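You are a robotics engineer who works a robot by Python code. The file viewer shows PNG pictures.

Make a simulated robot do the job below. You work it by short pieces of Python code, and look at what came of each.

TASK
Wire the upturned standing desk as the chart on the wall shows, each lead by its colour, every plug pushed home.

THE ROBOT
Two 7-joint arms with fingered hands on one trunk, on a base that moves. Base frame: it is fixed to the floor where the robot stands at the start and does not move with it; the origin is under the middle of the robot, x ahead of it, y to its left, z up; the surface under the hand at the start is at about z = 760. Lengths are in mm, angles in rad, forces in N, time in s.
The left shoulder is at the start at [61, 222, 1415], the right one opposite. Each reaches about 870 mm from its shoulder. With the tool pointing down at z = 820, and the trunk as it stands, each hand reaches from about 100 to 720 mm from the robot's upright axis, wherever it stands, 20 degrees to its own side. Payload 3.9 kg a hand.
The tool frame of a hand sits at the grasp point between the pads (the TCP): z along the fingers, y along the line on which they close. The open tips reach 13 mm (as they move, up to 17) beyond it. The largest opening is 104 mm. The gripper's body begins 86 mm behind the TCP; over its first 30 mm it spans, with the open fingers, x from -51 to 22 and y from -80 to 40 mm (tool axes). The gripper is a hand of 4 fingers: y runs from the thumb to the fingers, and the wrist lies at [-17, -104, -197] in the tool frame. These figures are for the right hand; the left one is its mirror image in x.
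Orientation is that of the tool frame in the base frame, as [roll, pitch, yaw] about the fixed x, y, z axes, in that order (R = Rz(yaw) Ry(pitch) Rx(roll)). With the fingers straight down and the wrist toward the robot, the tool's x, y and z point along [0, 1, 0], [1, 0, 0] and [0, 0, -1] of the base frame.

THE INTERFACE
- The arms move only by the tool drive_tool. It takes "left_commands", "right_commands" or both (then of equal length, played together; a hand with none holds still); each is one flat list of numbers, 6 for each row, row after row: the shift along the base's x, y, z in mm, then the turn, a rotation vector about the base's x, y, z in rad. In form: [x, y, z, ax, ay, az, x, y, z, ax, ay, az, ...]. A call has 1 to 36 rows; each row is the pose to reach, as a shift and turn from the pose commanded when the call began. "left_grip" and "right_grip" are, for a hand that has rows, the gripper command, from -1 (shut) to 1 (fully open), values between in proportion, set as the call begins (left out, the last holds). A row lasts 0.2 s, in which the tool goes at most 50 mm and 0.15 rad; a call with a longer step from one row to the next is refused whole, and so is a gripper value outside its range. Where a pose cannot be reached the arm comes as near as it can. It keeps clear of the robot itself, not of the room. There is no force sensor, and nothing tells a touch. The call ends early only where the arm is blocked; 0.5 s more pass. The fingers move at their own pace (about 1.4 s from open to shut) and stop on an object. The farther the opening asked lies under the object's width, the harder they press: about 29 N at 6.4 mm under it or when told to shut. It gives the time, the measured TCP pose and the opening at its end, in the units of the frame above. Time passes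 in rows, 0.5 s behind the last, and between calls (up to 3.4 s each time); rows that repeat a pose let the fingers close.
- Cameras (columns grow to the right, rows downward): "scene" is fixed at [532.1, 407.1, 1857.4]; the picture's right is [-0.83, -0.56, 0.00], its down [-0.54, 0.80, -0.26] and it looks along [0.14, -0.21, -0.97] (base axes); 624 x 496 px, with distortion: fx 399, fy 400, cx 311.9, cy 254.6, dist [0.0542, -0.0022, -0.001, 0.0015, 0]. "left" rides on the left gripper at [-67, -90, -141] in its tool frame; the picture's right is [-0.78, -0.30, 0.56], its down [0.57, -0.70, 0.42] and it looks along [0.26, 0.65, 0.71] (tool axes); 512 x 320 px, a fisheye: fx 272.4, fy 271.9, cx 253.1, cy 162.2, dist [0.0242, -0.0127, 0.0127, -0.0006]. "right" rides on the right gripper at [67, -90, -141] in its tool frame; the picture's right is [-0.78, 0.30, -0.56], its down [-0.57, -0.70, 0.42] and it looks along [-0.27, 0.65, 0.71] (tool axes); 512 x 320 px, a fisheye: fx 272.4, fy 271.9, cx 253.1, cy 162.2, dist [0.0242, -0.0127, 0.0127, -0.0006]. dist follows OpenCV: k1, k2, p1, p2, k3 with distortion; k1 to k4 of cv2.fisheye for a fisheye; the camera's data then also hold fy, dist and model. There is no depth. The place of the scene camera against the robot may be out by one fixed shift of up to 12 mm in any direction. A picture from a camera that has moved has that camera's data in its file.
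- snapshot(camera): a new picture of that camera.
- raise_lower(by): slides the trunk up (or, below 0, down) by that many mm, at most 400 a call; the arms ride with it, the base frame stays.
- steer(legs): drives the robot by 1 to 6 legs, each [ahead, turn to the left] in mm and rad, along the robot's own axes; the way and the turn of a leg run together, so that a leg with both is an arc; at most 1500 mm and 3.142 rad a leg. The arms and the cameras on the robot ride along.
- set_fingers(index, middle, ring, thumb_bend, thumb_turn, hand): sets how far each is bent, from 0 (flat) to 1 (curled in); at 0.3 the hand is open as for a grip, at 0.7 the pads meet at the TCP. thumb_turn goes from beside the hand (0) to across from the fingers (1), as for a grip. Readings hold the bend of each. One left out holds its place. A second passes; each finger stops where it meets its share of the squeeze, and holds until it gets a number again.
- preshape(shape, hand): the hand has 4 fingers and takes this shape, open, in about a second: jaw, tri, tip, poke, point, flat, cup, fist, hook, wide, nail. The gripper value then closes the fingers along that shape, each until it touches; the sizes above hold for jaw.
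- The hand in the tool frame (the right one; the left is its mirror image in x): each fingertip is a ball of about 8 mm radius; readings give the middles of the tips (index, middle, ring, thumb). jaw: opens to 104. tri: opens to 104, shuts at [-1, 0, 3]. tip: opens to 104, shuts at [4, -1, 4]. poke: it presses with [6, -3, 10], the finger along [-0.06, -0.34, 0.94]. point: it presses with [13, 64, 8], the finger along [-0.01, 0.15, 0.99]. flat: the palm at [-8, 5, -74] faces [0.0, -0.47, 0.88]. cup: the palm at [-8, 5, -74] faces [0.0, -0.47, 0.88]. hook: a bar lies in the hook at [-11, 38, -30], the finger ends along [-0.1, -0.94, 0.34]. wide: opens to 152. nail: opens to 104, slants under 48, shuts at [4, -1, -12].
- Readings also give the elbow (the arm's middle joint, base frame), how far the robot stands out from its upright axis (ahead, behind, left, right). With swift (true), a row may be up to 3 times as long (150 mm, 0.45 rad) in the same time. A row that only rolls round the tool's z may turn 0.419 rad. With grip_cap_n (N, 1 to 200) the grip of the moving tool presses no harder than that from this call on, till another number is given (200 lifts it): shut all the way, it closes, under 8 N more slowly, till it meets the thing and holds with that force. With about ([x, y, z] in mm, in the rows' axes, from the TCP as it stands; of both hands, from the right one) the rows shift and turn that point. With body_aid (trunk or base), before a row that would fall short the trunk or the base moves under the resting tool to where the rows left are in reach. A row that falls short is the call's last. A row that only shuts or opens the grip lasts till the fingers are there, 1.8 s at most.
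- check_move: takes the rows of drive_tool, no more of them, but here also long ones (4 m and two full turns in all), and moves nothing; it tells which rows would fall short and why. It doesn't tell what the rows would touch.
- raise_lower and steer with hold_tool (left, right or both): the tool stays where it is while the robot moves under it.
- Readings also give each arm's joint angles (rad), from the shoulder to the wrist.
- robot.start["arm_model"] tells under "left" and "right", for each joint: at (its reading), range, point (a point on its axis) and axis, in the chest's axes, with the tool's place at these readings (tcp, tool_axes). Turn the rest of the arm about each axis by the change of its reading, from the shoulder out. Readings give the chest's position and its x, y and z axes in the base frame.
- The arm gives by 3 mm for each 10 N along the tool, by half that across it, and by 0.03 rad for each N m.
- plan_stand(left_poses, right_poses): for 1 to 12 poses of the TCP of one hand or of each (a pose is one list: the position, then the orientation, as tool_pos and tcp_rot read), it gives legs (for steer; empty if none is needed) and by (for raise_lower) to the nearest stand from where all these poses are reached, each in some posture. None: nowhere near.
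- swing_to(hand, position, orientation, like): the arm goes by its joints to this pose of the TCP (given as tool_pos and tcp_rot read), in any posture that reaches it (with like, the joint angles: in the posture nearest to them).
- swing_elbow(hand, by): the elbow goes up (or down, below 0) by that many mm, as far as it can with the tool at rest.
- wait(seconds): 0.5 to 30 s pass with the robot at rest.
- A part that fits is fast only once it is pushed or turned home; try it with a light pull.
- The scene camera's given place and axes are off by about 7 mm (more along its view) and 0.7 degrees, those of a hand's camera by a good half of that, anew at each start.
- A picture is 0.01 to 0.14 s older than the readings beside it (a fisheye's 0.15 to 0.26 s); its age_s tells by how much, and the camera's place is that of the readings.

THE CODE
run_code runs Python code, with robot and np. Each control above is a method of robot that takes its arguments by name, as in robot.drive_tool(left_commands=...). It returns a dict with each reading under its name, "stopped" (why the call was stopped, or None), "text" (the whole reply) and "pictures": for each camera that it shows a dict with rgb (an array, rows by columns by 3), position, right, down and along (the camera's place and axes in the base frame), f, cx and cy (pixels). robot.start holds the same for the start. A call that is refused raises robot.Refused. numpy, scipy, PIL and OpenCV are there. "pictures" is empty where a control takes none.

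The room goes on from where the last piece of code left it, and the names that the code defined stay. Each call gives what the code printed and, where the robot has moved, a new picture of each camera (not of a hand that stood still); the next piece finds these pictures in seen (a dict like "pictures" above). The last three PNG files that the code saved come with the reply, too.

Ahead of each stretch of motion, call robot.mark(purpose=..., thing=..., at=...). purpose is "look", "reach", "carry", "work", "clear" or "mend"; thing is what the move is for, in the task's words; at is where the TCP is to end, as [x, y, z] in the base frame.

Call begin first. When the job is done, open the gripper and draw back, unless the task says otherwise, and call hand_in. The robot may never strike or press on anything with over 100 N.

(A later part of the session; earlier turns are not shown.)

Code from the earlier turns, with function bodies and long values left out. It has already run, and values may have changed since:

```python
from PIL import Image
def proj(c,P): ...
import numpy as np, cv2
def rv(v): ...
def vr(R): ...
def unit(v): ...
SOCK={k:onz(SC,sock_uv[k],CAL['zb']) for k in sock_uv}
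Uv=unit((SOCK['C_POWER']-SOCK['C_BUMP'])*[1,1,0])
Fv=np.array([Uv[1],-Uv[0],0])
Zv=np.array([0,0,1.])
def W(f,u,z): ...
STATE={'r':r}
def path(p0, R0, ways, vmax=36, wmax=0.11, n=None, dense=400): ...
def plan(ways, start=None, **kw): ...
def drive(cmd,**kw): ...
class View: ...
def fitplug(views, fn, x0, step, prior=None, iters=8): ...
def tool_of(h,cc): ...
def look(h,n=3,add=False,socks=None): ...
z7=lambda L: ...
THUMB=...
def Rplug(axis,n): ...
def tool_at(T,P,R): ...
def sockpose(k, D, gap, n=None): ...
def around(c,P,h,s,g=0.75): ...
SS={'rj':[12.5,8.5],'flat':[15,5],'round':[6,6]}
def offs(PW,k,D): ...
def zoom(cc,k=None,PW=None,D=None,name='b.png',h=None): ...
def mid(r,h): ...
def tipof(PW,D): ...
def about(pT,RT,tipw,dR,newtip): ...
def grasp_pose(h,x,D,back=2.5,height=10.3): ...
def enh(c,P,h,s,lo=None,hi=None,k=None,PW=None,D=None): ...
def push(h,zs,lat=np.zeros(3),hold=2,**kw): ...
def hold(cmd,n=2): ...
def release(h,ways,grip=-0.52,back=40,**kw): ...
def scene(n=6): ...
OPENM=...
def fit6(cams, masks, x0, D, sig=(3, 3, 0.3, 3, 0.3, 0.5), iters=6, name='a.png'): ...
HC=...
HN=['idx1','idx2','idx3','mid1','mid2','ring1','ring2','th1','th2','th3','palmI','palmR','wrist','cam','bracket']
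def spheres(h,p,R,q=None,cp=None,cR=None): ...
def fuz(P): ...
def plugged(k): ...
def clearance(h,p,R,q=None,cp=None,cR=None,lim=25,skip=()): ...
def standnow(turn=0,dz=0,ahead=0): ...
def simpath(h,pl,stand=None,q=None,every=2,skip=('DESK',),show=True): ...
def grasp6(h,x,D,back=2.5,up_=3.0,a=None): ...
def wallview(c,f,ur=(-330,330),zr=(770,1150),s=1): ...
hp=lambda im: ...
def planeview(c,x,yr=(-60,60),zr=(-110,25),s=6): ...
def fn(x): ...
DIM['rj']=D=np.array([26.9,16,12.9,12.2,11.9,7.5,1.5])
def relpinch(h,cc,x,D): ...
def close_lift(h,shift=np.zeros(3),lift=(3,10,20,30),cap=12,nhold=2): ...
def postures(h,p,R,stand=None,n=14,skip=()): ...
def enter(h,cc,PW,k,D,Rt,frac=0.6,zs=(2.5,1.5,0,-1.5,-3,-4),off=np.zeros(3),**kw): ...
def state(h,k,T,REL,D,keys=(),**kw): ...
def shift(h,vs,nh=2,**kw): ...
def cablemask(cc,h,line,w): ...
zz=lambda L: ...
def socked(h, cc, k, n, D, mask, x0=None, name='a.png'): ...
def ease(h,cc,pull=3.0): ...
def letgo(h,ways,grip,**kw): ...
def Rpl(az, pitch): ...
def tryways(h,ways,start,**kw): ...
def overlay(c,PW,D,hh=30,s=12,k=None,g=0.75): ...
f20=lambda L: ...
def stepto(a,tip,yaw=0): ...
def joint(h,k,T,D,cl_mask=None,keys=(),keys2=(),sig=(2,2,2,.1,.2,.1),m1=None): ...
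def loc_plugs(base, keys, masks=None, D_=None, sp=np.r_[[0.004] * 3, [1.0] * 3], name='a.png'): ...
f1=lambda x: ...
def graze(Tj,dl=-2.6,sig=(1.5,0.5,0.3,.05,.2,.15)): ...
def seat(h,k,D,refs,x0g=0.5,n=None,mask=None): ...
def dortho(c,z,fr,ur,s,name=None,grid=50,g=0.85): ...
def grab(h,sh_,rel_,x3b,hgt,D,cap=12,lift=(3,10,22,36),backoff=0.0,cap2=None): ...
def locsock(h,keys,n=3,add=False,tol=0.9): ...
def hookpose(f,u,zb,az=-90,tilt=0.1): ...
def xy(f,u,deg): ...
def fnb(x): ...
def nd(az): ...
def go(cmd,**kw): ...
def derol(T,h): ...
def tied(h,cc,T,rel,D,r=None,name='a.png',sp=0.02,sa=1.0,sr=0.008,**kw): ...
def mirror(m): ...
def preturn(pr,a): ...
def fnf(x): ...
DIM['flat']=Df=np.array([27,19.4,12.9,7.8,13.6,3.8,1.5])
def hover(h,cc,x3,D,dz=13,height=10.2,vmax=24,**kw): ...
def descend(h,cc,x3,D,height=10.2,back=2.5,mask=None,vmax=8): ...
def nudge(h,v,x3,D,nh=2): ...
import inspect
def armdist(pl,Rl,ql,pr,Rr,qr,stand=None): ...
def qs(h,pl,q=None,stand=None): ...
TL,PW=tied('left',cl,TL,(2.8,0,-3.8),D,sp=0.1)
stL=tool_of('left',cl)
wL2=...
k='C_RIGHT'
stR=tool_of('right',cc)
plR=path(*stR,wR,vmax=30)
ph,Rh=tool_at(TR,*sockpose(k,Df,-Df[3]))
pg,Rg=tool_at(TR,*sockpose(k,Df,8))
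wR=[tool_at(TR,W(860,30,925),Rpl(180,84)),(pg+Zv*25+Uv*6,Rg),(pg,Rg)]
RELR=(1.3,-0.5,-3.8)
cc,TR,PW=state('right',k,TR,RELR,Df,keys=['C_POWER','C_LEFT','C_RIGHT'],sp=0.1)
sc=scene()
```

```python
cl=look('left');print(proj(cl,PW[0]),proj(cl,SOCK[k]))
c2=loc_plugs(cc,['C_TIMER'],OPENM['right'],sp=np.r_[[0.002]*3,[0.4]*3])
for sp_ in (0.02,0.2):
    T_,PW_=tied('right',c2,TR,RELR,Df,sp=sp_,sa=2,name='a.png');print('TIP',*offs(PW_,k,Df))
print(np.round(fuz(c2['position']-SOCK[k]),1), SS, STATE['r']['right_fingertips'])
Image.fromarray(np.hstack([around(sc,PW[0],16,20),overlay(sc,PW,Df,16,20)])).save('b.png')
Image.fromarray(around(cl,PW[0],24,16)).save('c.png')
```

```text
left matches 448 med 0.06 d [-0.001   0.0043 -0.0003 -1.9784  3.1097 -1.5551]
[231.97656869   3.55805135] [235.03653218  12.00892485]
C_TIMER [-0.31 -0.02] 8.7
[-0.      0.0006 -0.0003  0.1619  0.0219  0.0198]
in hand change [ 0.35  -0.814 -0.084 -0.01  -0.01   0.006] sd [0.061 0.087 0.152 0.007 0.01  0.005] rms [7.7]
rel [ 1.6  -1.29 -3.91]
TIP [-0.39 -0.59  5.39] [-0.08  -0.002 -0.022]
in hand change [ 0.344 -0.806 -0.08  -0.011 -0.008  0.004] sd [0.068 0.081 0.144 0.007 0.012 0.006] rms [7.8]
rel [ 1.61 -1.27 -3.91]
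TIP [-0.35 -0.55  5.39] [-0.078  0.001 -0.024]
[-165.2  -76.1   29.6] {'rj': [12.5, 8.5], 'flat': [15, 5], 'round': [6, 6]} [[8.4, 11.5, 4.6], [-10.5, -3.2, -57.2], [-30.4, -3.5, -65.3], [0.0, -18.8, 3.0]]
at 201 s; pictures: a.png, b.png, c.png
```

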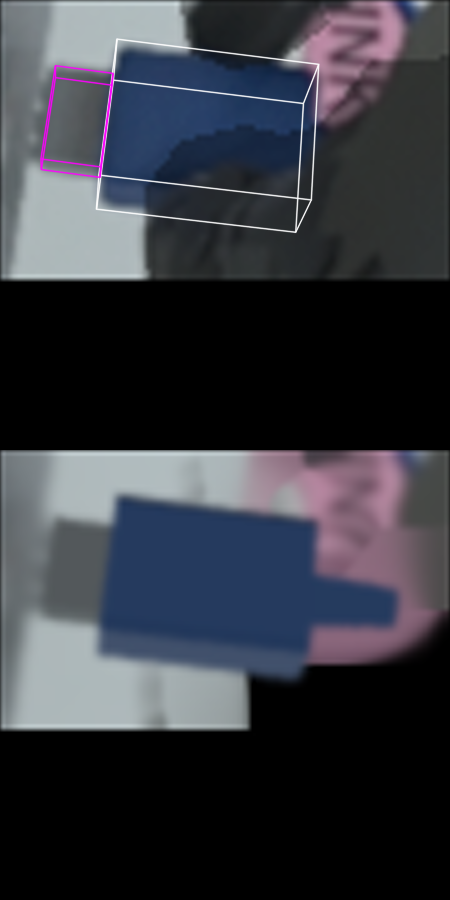

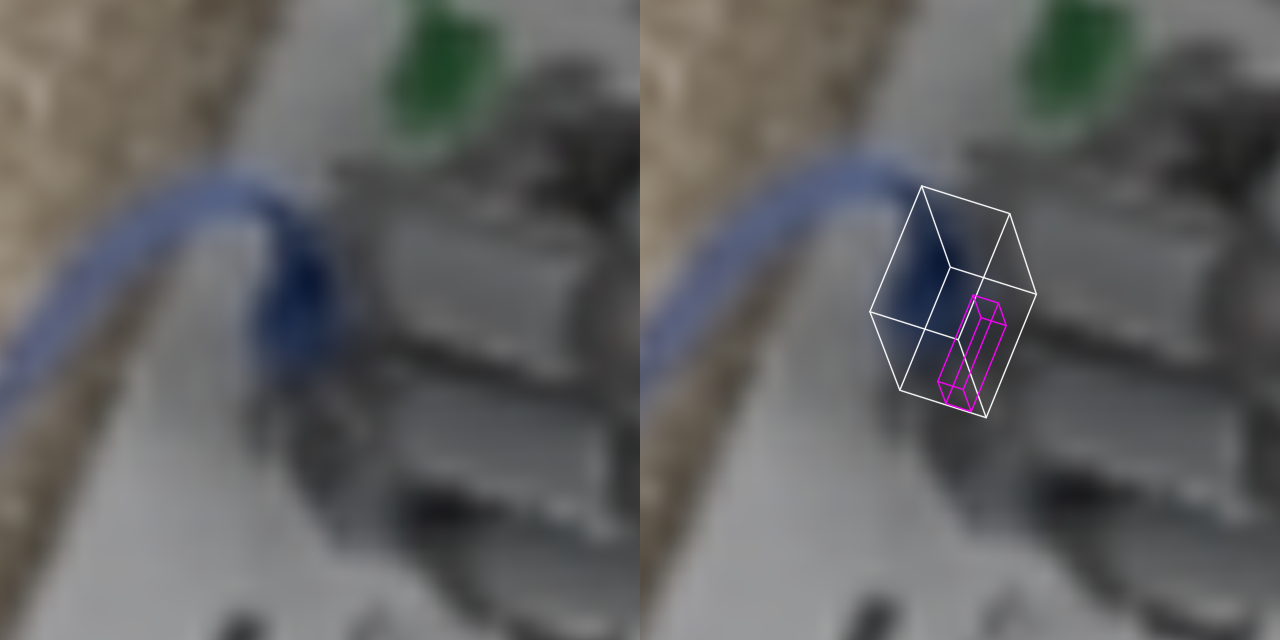

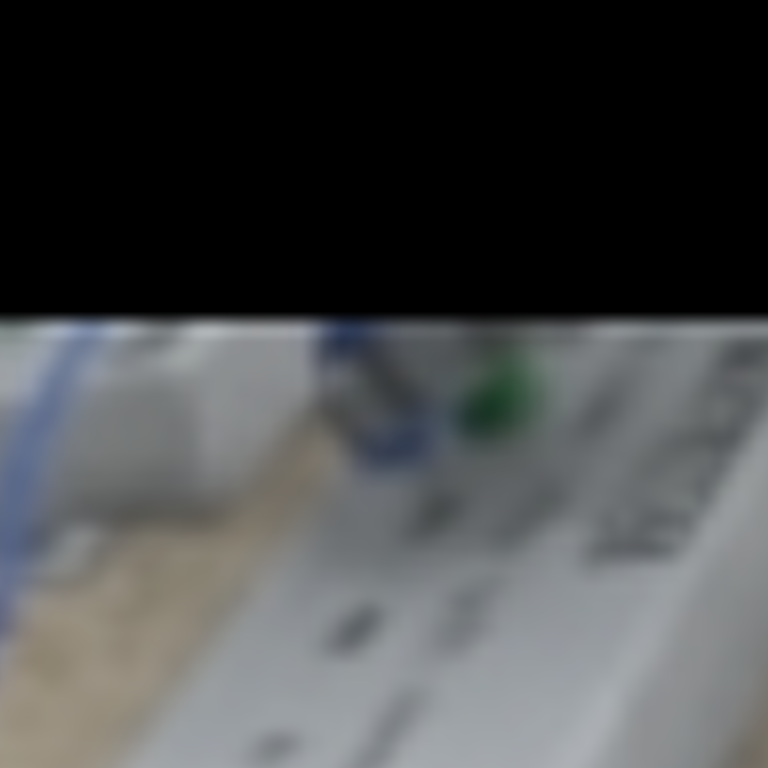

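```python
print(type(THUMB['right']),getattr(THUMB['right'],'shape',None))
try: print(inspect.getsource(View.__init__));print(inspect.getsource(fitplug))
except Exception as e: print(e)
sc=scene(12)
PG=(SOCK['C_TIMER']+Zv*(D[0]/2+0.4),Rplug(-Zv,-Fv));PO=(SOCK['C_BUMP']+Zv*(D[0]/2+0.4),Rplug(-Zv,-Fv))
Image.fromarray(np.vstack([np.hstack([around(sc,P_[0]+P_[1][:,0]*6,10,20,0.6),overlay(sc,P_,D_,10,20,g=0.6)]) for P_,D_ in ((PW_,Df),(PG,D),(PO,D))])).save('b.png')
```

```text
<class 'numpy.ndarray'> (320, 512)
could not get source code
at 201 s; pictures: b.png
```

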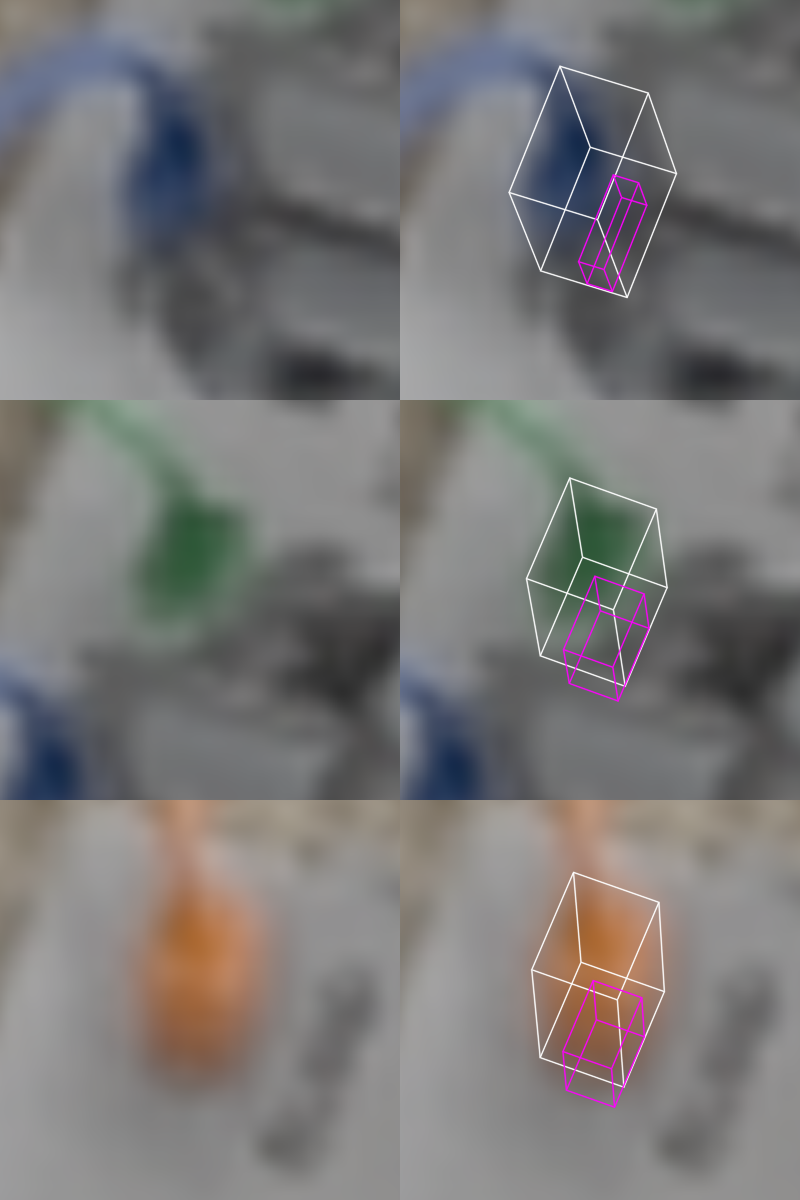

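```python
def align(h,cc,PW,k,D,tgt,tilt=None,n=None,nh=2,gain=1.0,**kw):
    # move so that the tip goes to tgt (f,u,z over the socket); tilt: (axisF,axisU,roll) errors to take out
    pT,RT=tool_of(h,cc);tip=tipof(PW,D);o,t=offs(PW,k,D);t=t if tilt is None else np.array(tilt,float)
    ax=unit(t[0]*Fv+t[1]*Uv-Zv);w=np.cross(ax,-Zv)+Zv*t[2];dR=rv(w)
    p2,R2=about(pT,RT,tip,dR,tip+(SOCK[k]+W(*tgt)-tip)*gain);dp=p2-pT
    print('move',np.round(fuz(dp),2),'turn',np.round(fuz(w),3))
    rows=[np.r_[dp*0.6,w*0.6],np.r_[dp,w]]+[np.r_[dp,w]]*nh
    r=drive({h+'_commands':[float(v) for q in rows for v in q]},**kw);STATE['cmd']=(STATE['cmd'][0]+dp,dR@STATE['cmd'][1]);return r
def state2(h,k,T,REL,D,refs,**kw):
    cc=look(h)
    if refs: cc=loc_plugs(cc,refs,OPENM[h],sp=np.r_[[0.002]*3,[0.4]*3])
    p2,R2=tool_of(h,cc);print('lag (tool - command)',np.round(fuz(p2-STATE['cmd'][0]),2),np.round(fuz(vr(R2@STATE['cmd'][1].T)),3))
    T,PW=tied(h,cc,T,REL,D,name=None,sa=2,**kw);print('TIP',*offs(PW,k,D));zoom(cc,k,PW,D);return cc,T,PW
# sign check for the roll term
Rt=rv(Zv*0.05)@Rplug(-Zv,-Fv);print(offs((SOCK[k],Rt),k,Df)[1])
```

```text
[ 0.    0.   -0.05]
at 201 s; pictures: none, as the robot has not moved
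```

```python
robot.mark(purpose='work',thing='blue plug into CONTROL RIGHT',at=[float(v) for v in ph])
TR=T_
r=align('right',c2,PW_,k,Df,(0.0,0.3,2.8),tilt=(-0.06,0.0,-0.02))
cc,TR,PW=state2('right',k,TR,RELR,Df,['C_TIMER'])
```

```text
move [-1.39  0.93 -2.82] turn [ 0.   -0.06 -0.02]
t 202.1 stopped None chest [189.0, 22.2, 1181.5] base [189.4, 22.4, 0.552]
right [839.1, 114.3, 830.0] [842.9 -81.3] [2.603, 1.04, 2.804] open 12.1 q [1.182, 1.26, -2.098, 1.66, -1.213, -0.859, 1.84] elbow [645.4, -232.6, 1177.6] tips [8.4, 11.5, 4.6] [0.0, -18.8, 3.0]
right matches 43 med 0.16 d [ 0.0019 -0.0003  0.0011 -2.2033 -0.275   0.9169]
C_TIMER [-0.37 -0.15] 9.1
[-0.0003  0.0008 -0.0004  0.1976  0.081  -0.0032]
lag (tool - command) [ 2.58 -0.51 -1.84] [ 0.    -0.001  0.003]
in hand change [ 0.104 -0.865 -0.02  -0.007  0.018 -0.005] sd [0.056 0.079 0.136 0.007 0.01  0.005] rms [6.7]
rel [ 1.48 -1.33 -3.8 ]
TIP [ 1.4  -0.1   3.43] [0.006 0.007 0.002]
at 202 s; pictures: scene, right, b.png
```

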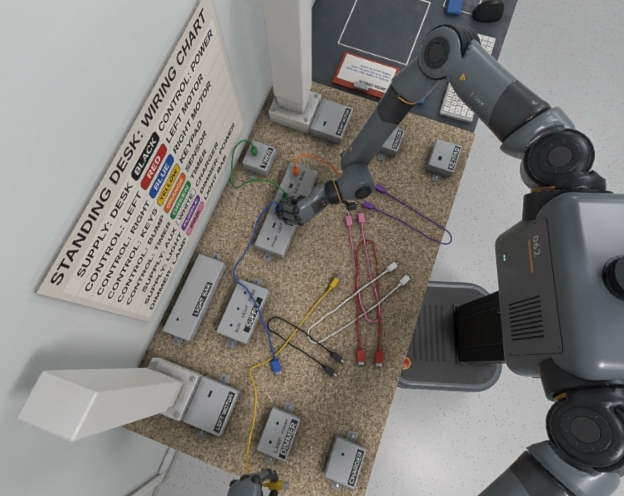

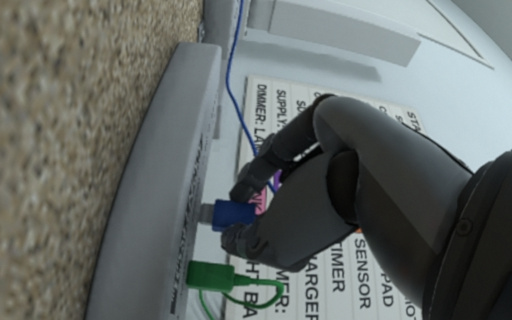

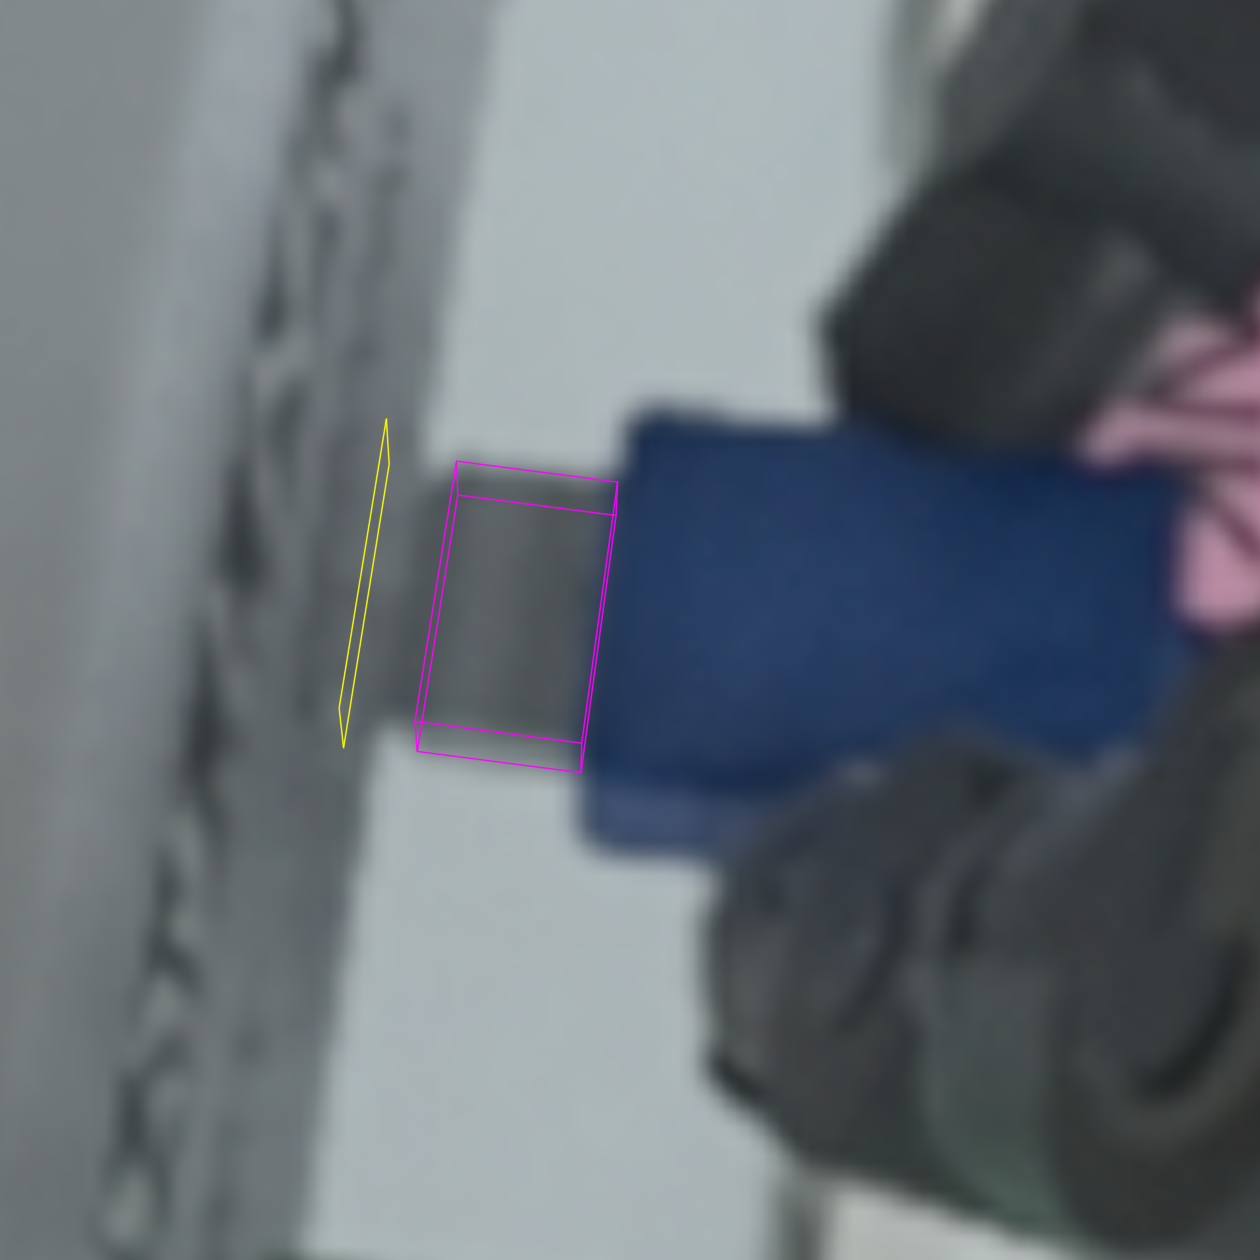

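```python
r=shift('right',[W(-1.5,0.3,-0.9)],nh=2)
cc,TR,PW=state2('right',k,TR,RELR,Df,['C_TIMER'])
```

```text
t 202.8 stopped None chest [189.0, 22.2, 1181.5] base [189.4, 22.4, 0.552]
right [837.5, 116.0, 829.5] [841.8 -79.2] [2.603, 1.04, 2.804] open 12.1 q [1.18, 1.26, -2.098, 1.663, -1.211, -0.86, 1.834] elbow [645.4, -232.6, 1177.6] tips [8.4, 11.5, 4.6] [0.0, -18.8, 3.0]
right matches 43 med 0.13 d [ 0.0008  0.0012  0.0005 -2.3939  1.1854  0.4295]
C_TIMER [-0.36 -0.08] 8.7
[-0.0002  0.0007 -0.0004  0.1895  0.0497  0.0095]
lag (tool - command) [ 3.03 -0.21 -0.82] [-0.    -0.001  0.002]
in hand change [ 0.175 -0.768  0.033 -0.009  0.006 -0.008] sd [0.057 0.081 0.144 0.007 0.01  0.005] rms [6.8]
rel [ 1.51 -1.22 -3.77]
TIP [0.45 0.57 3.56] [0.011 0.014 0.002]
at 203 s; pictures: scene, b.png
```

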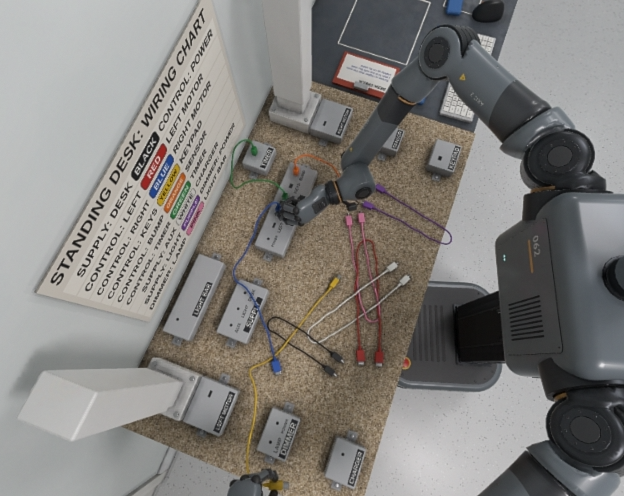

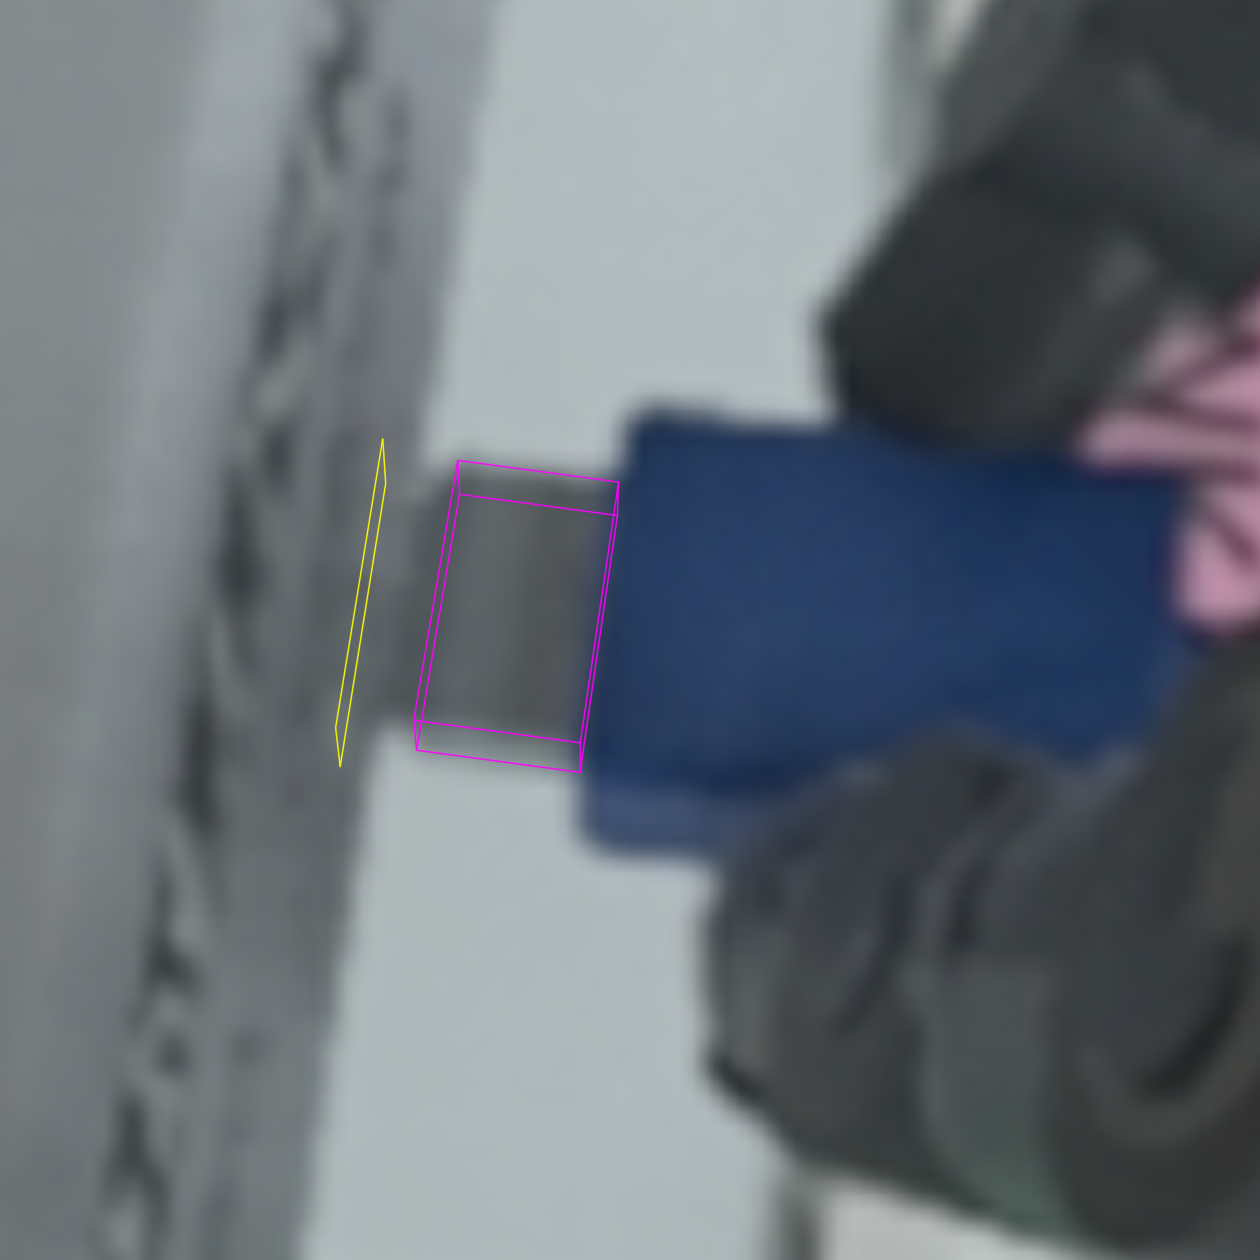

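```python
r=shift('right',[W(-0.3,-0.1,-2.2),W(-0.3,-0.1,-4.4),W(-0.3,-0.1,-6.6)],nh=2)
cc,TR,PW=state2('right',k,TR,RELR,Df,['C_TIMER'])
```

```text
t 204.2 stopped None chest [188.4, 22.1, 1181.5] base [189.4, 22.3, 0.552]
right [835.1, 116.4, 824.1] [839.5 -78.3] [2.596, 1.04, 2.797] open 11.5 q [1.166, 1.248, -2.094, 1.651, -1.215, -0.871, 1.836] elbow [644.8, -233.1, 1174.0] tips [8.4, 11.5, 4.6] [0.0, -18.8, 3.0]
right matches 45 med 0.14 d [-0.0002 -0.0001  0.     -1.4156  0.3878  0.4509]
C_TIMER [-0.3   0.08] 8.5
[ 0.0002  0.0006 -0.0003  0.1538 -0.0285  0.0346]
lag (tool - command) [1.17 0.16 0.91] [-0.    -0.003  0.002]
in hand change [-0.611 -0.601 -0.001 -0.007  0.028  0.01 ] sd [0.058 0.094 0.154 0.007 0.01  0.006] rms [6.7]
rel [ 0.79 -1.08 -3.79]
TIP [-1.01  0.46 -0.46] [0.042 0.005 0.005]
at 204 s; pictures: scene, right, b.png
```

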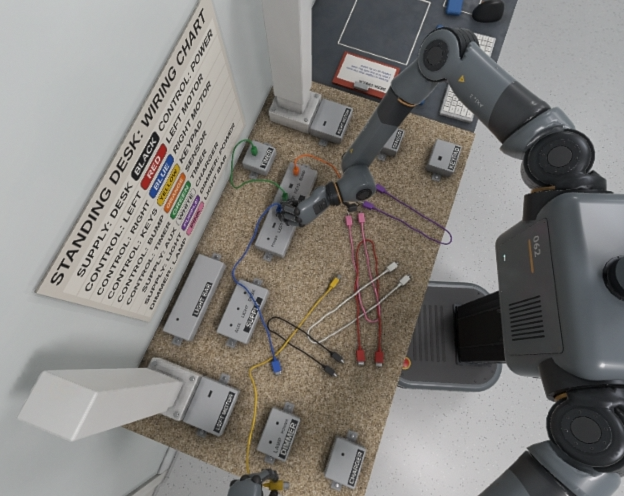

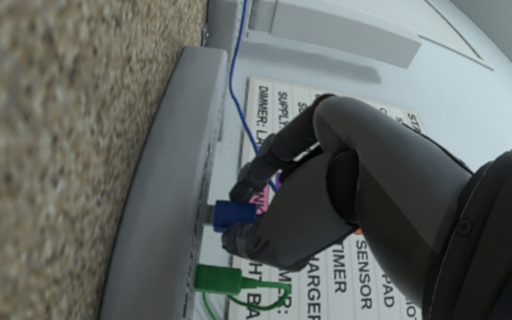

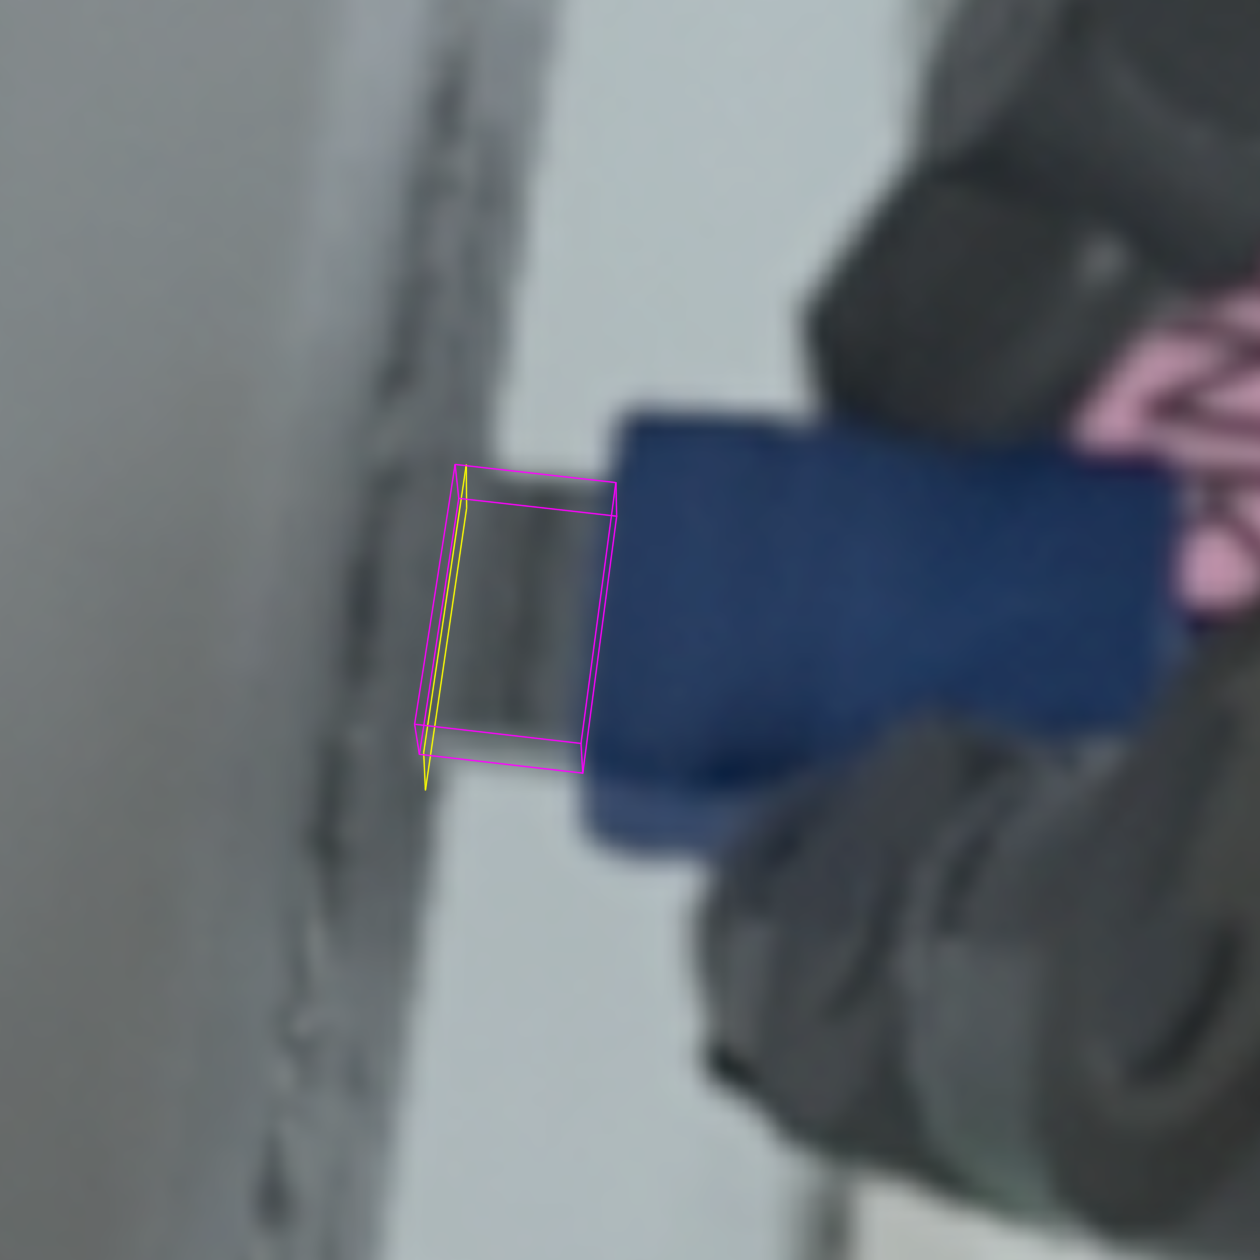

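```python
r=shift('right',[W(1.3,-0.3,-0.5),W(1.5,-0.8,-3),W(1.5,-1.3,-5.5),W(1.5,-1.8,-8)],nh=2,grip_cap_n=19)
cc,xs=seat('right',k,Df,['C_TIMER'],x0g=4)
```

```text
t 205.6 stopped None chest [186.0, 22.3, 1180.9] base [189.4, 22.4, 0.552]
right [833.7, 115.2, 821.2] [837.9 -79.1] [2.584, 1.045, 2.787] open 11.3 q [1.152, 1.236, -2.091, 1.634, -1.225, -0.885, 1.845] elbow [647.1, -230.1, 1171.3] tips [8.4, 11.5, 4.6] [-0.6, -18.6, 2.7]
right matches 44 med 0.16 d [ 0.001  -0.0002  0.0002 -1.3312  0.9586  0.9349]
C_TIMER [-0.35  0.08] 9.4
[ 0.0002  0.0007 -0.0003  0.1788 -0.0267  0.0328]
gap 5.14 rest [-0.206  0.458  0.042  0.054 -0.02 ] rms 5.9
lag [-1.01  1.48  5.21]
at 206 s; pictures: scene, right, a.png, b.png
```

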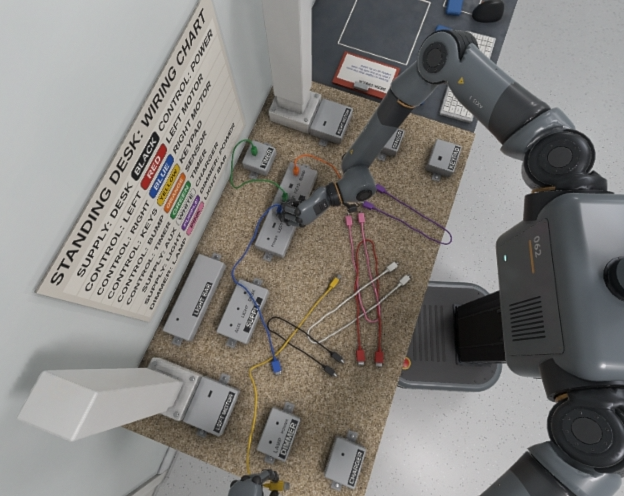

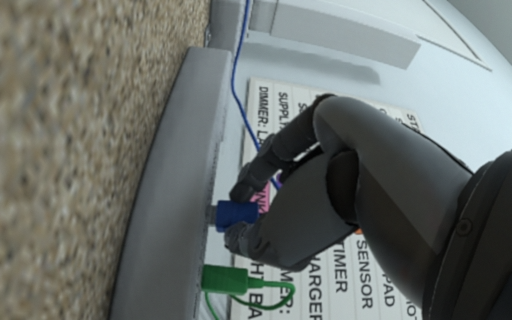

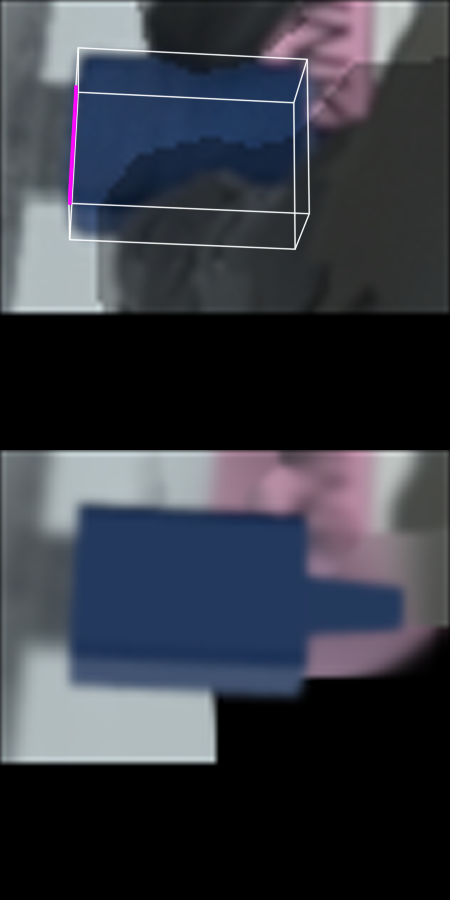

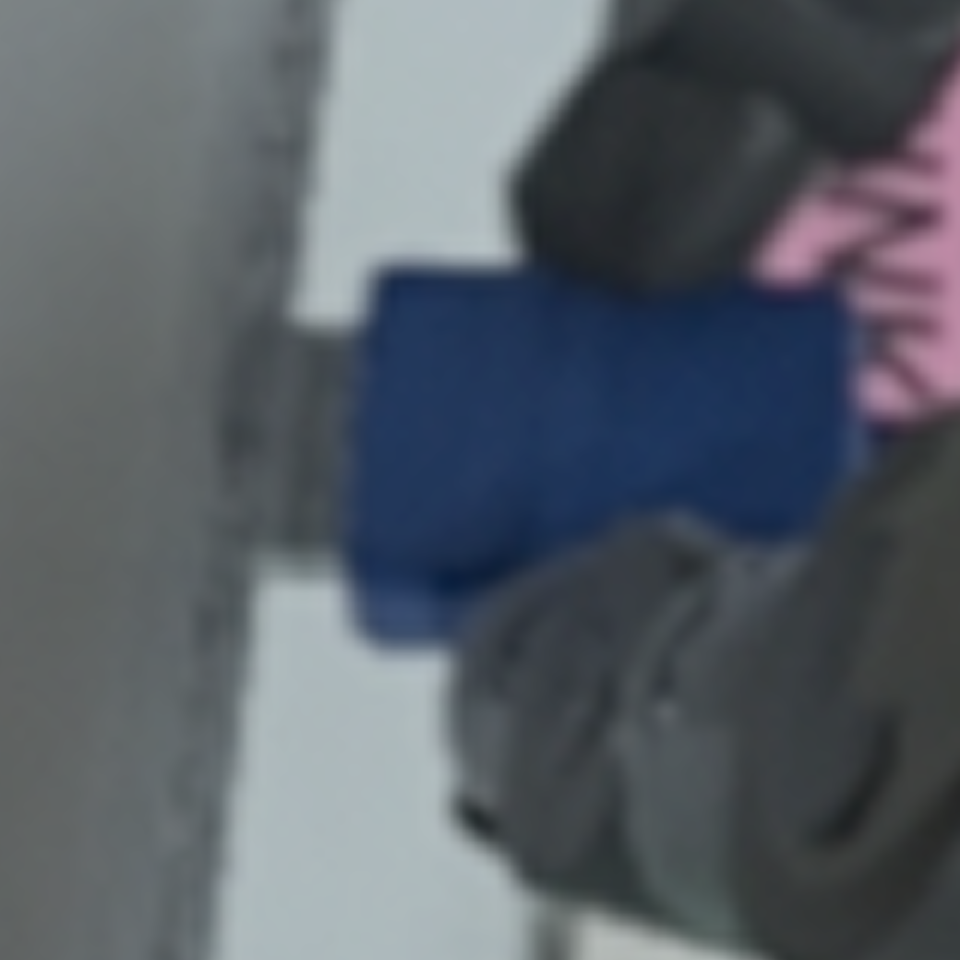

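```python
r=shift('right',[W(1.5,-1.5,-1.5),W(2.6,-2.8,-4.5),W(3.2,-3.8,-7.5),W(3.6,-4.6,-10.5)],nh=2,grip_cap_n=24)
cc,xs=seat('right',k,Df,['C_TIMER'],x0g=1)
```

```text
t 207.0 stopped None chest [184.4, 21.4, 1181.1] base [189.4, 22.3, 0.552]
right [839.2, 112.5, 811.4] [842.6 -83. ] [2.571, 1.041, 2.779] open 9.8 q [1.133, 1.216, -2.087, 1.593, -1.246, -0.892, 1.88] elbow [647.5, -226.0, 1164.3] tips [8.2, 13.3, 4.7] [-4.9, -13.9, 2.4]
right matches 44 med 0.14 d [-0.0008  0.0016 -0.003   0.1905 -0.2293  1.1522]
C_TIMER [0.1  0.07] 9.0
[ 0.0002 -0.0002  0.0001 -0.054  -0.0337  0.0117]
gap 0.59 rest [ 0.093 -0.033 -0.014 -0.004  0.   ] rms 6.1
lag [-2.6   3.78  8.06]
at 207 s; pictures: scene, right, a.png, b.png
```

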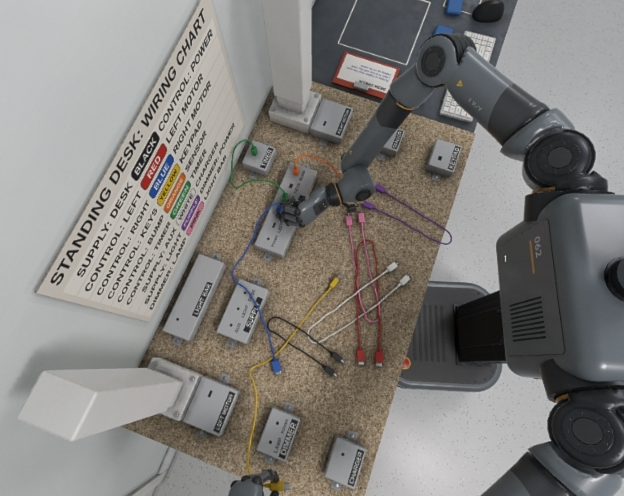

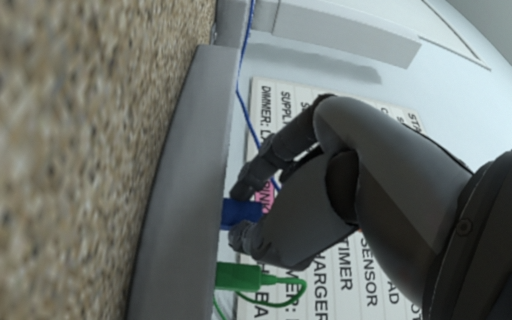

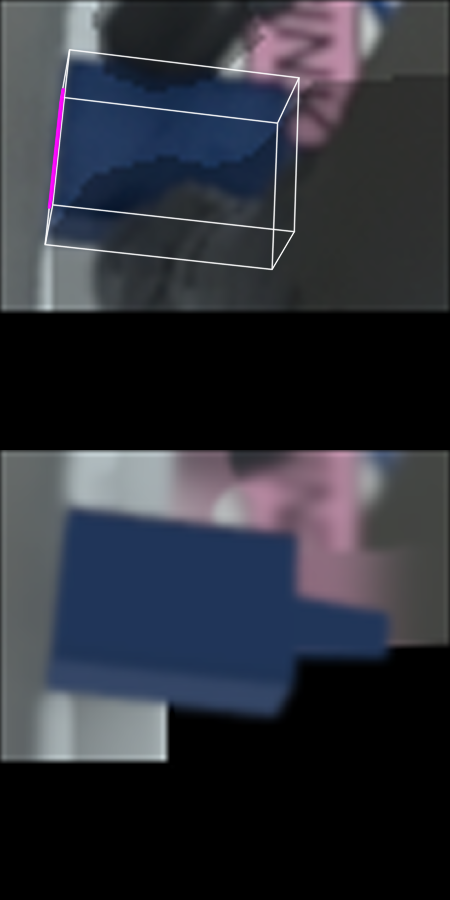

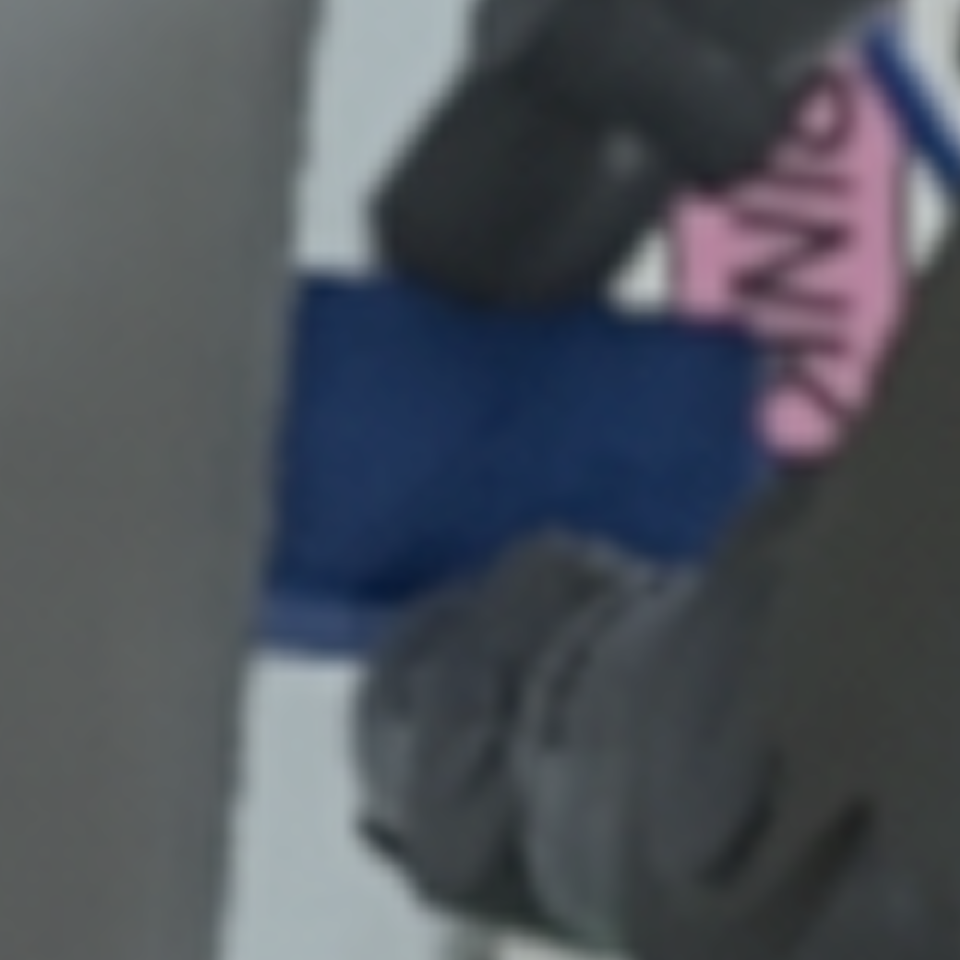

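```python
r=ease('right',cc,pull=3.0)
cc,xs=seat('right',k,Df,['C_TIMER'],x0g=0.6)
```

```text
t 208.2 stopped None chest [188.1, 23.0, 1182.3] base [189.4, 22.4, 0.552]
right [836.6, 113.9, 813.5] [840.4 -81.1] [2.604, 1.036, 2.806] open 10.9 q [1.157, 1.223, -2.108, 1.616, -1.225, -0.881, 1.864] elbow [647.1, -226.0, 1170.0] tips [8.5, 13.1, 4.1] [-3.2, -13.9, 1.7]
right matches 43 med 0.15 d [-0.0017  0.0011  0.0005 -1.8051  0.7302  0.6307]
C_TIMER [-0.4   0.12] 9.0
[ 0.0002  0.0008 -0.0004  0.2124 -0.0469  0.0352]
gap 0.08 rest [ 0.092  0.001 -0.018  0.003 -0.009] rms 6.6
lag [ 0.16 -0.08 -2.35]
at 208 s; pictures: scene, a.png, b.png
```

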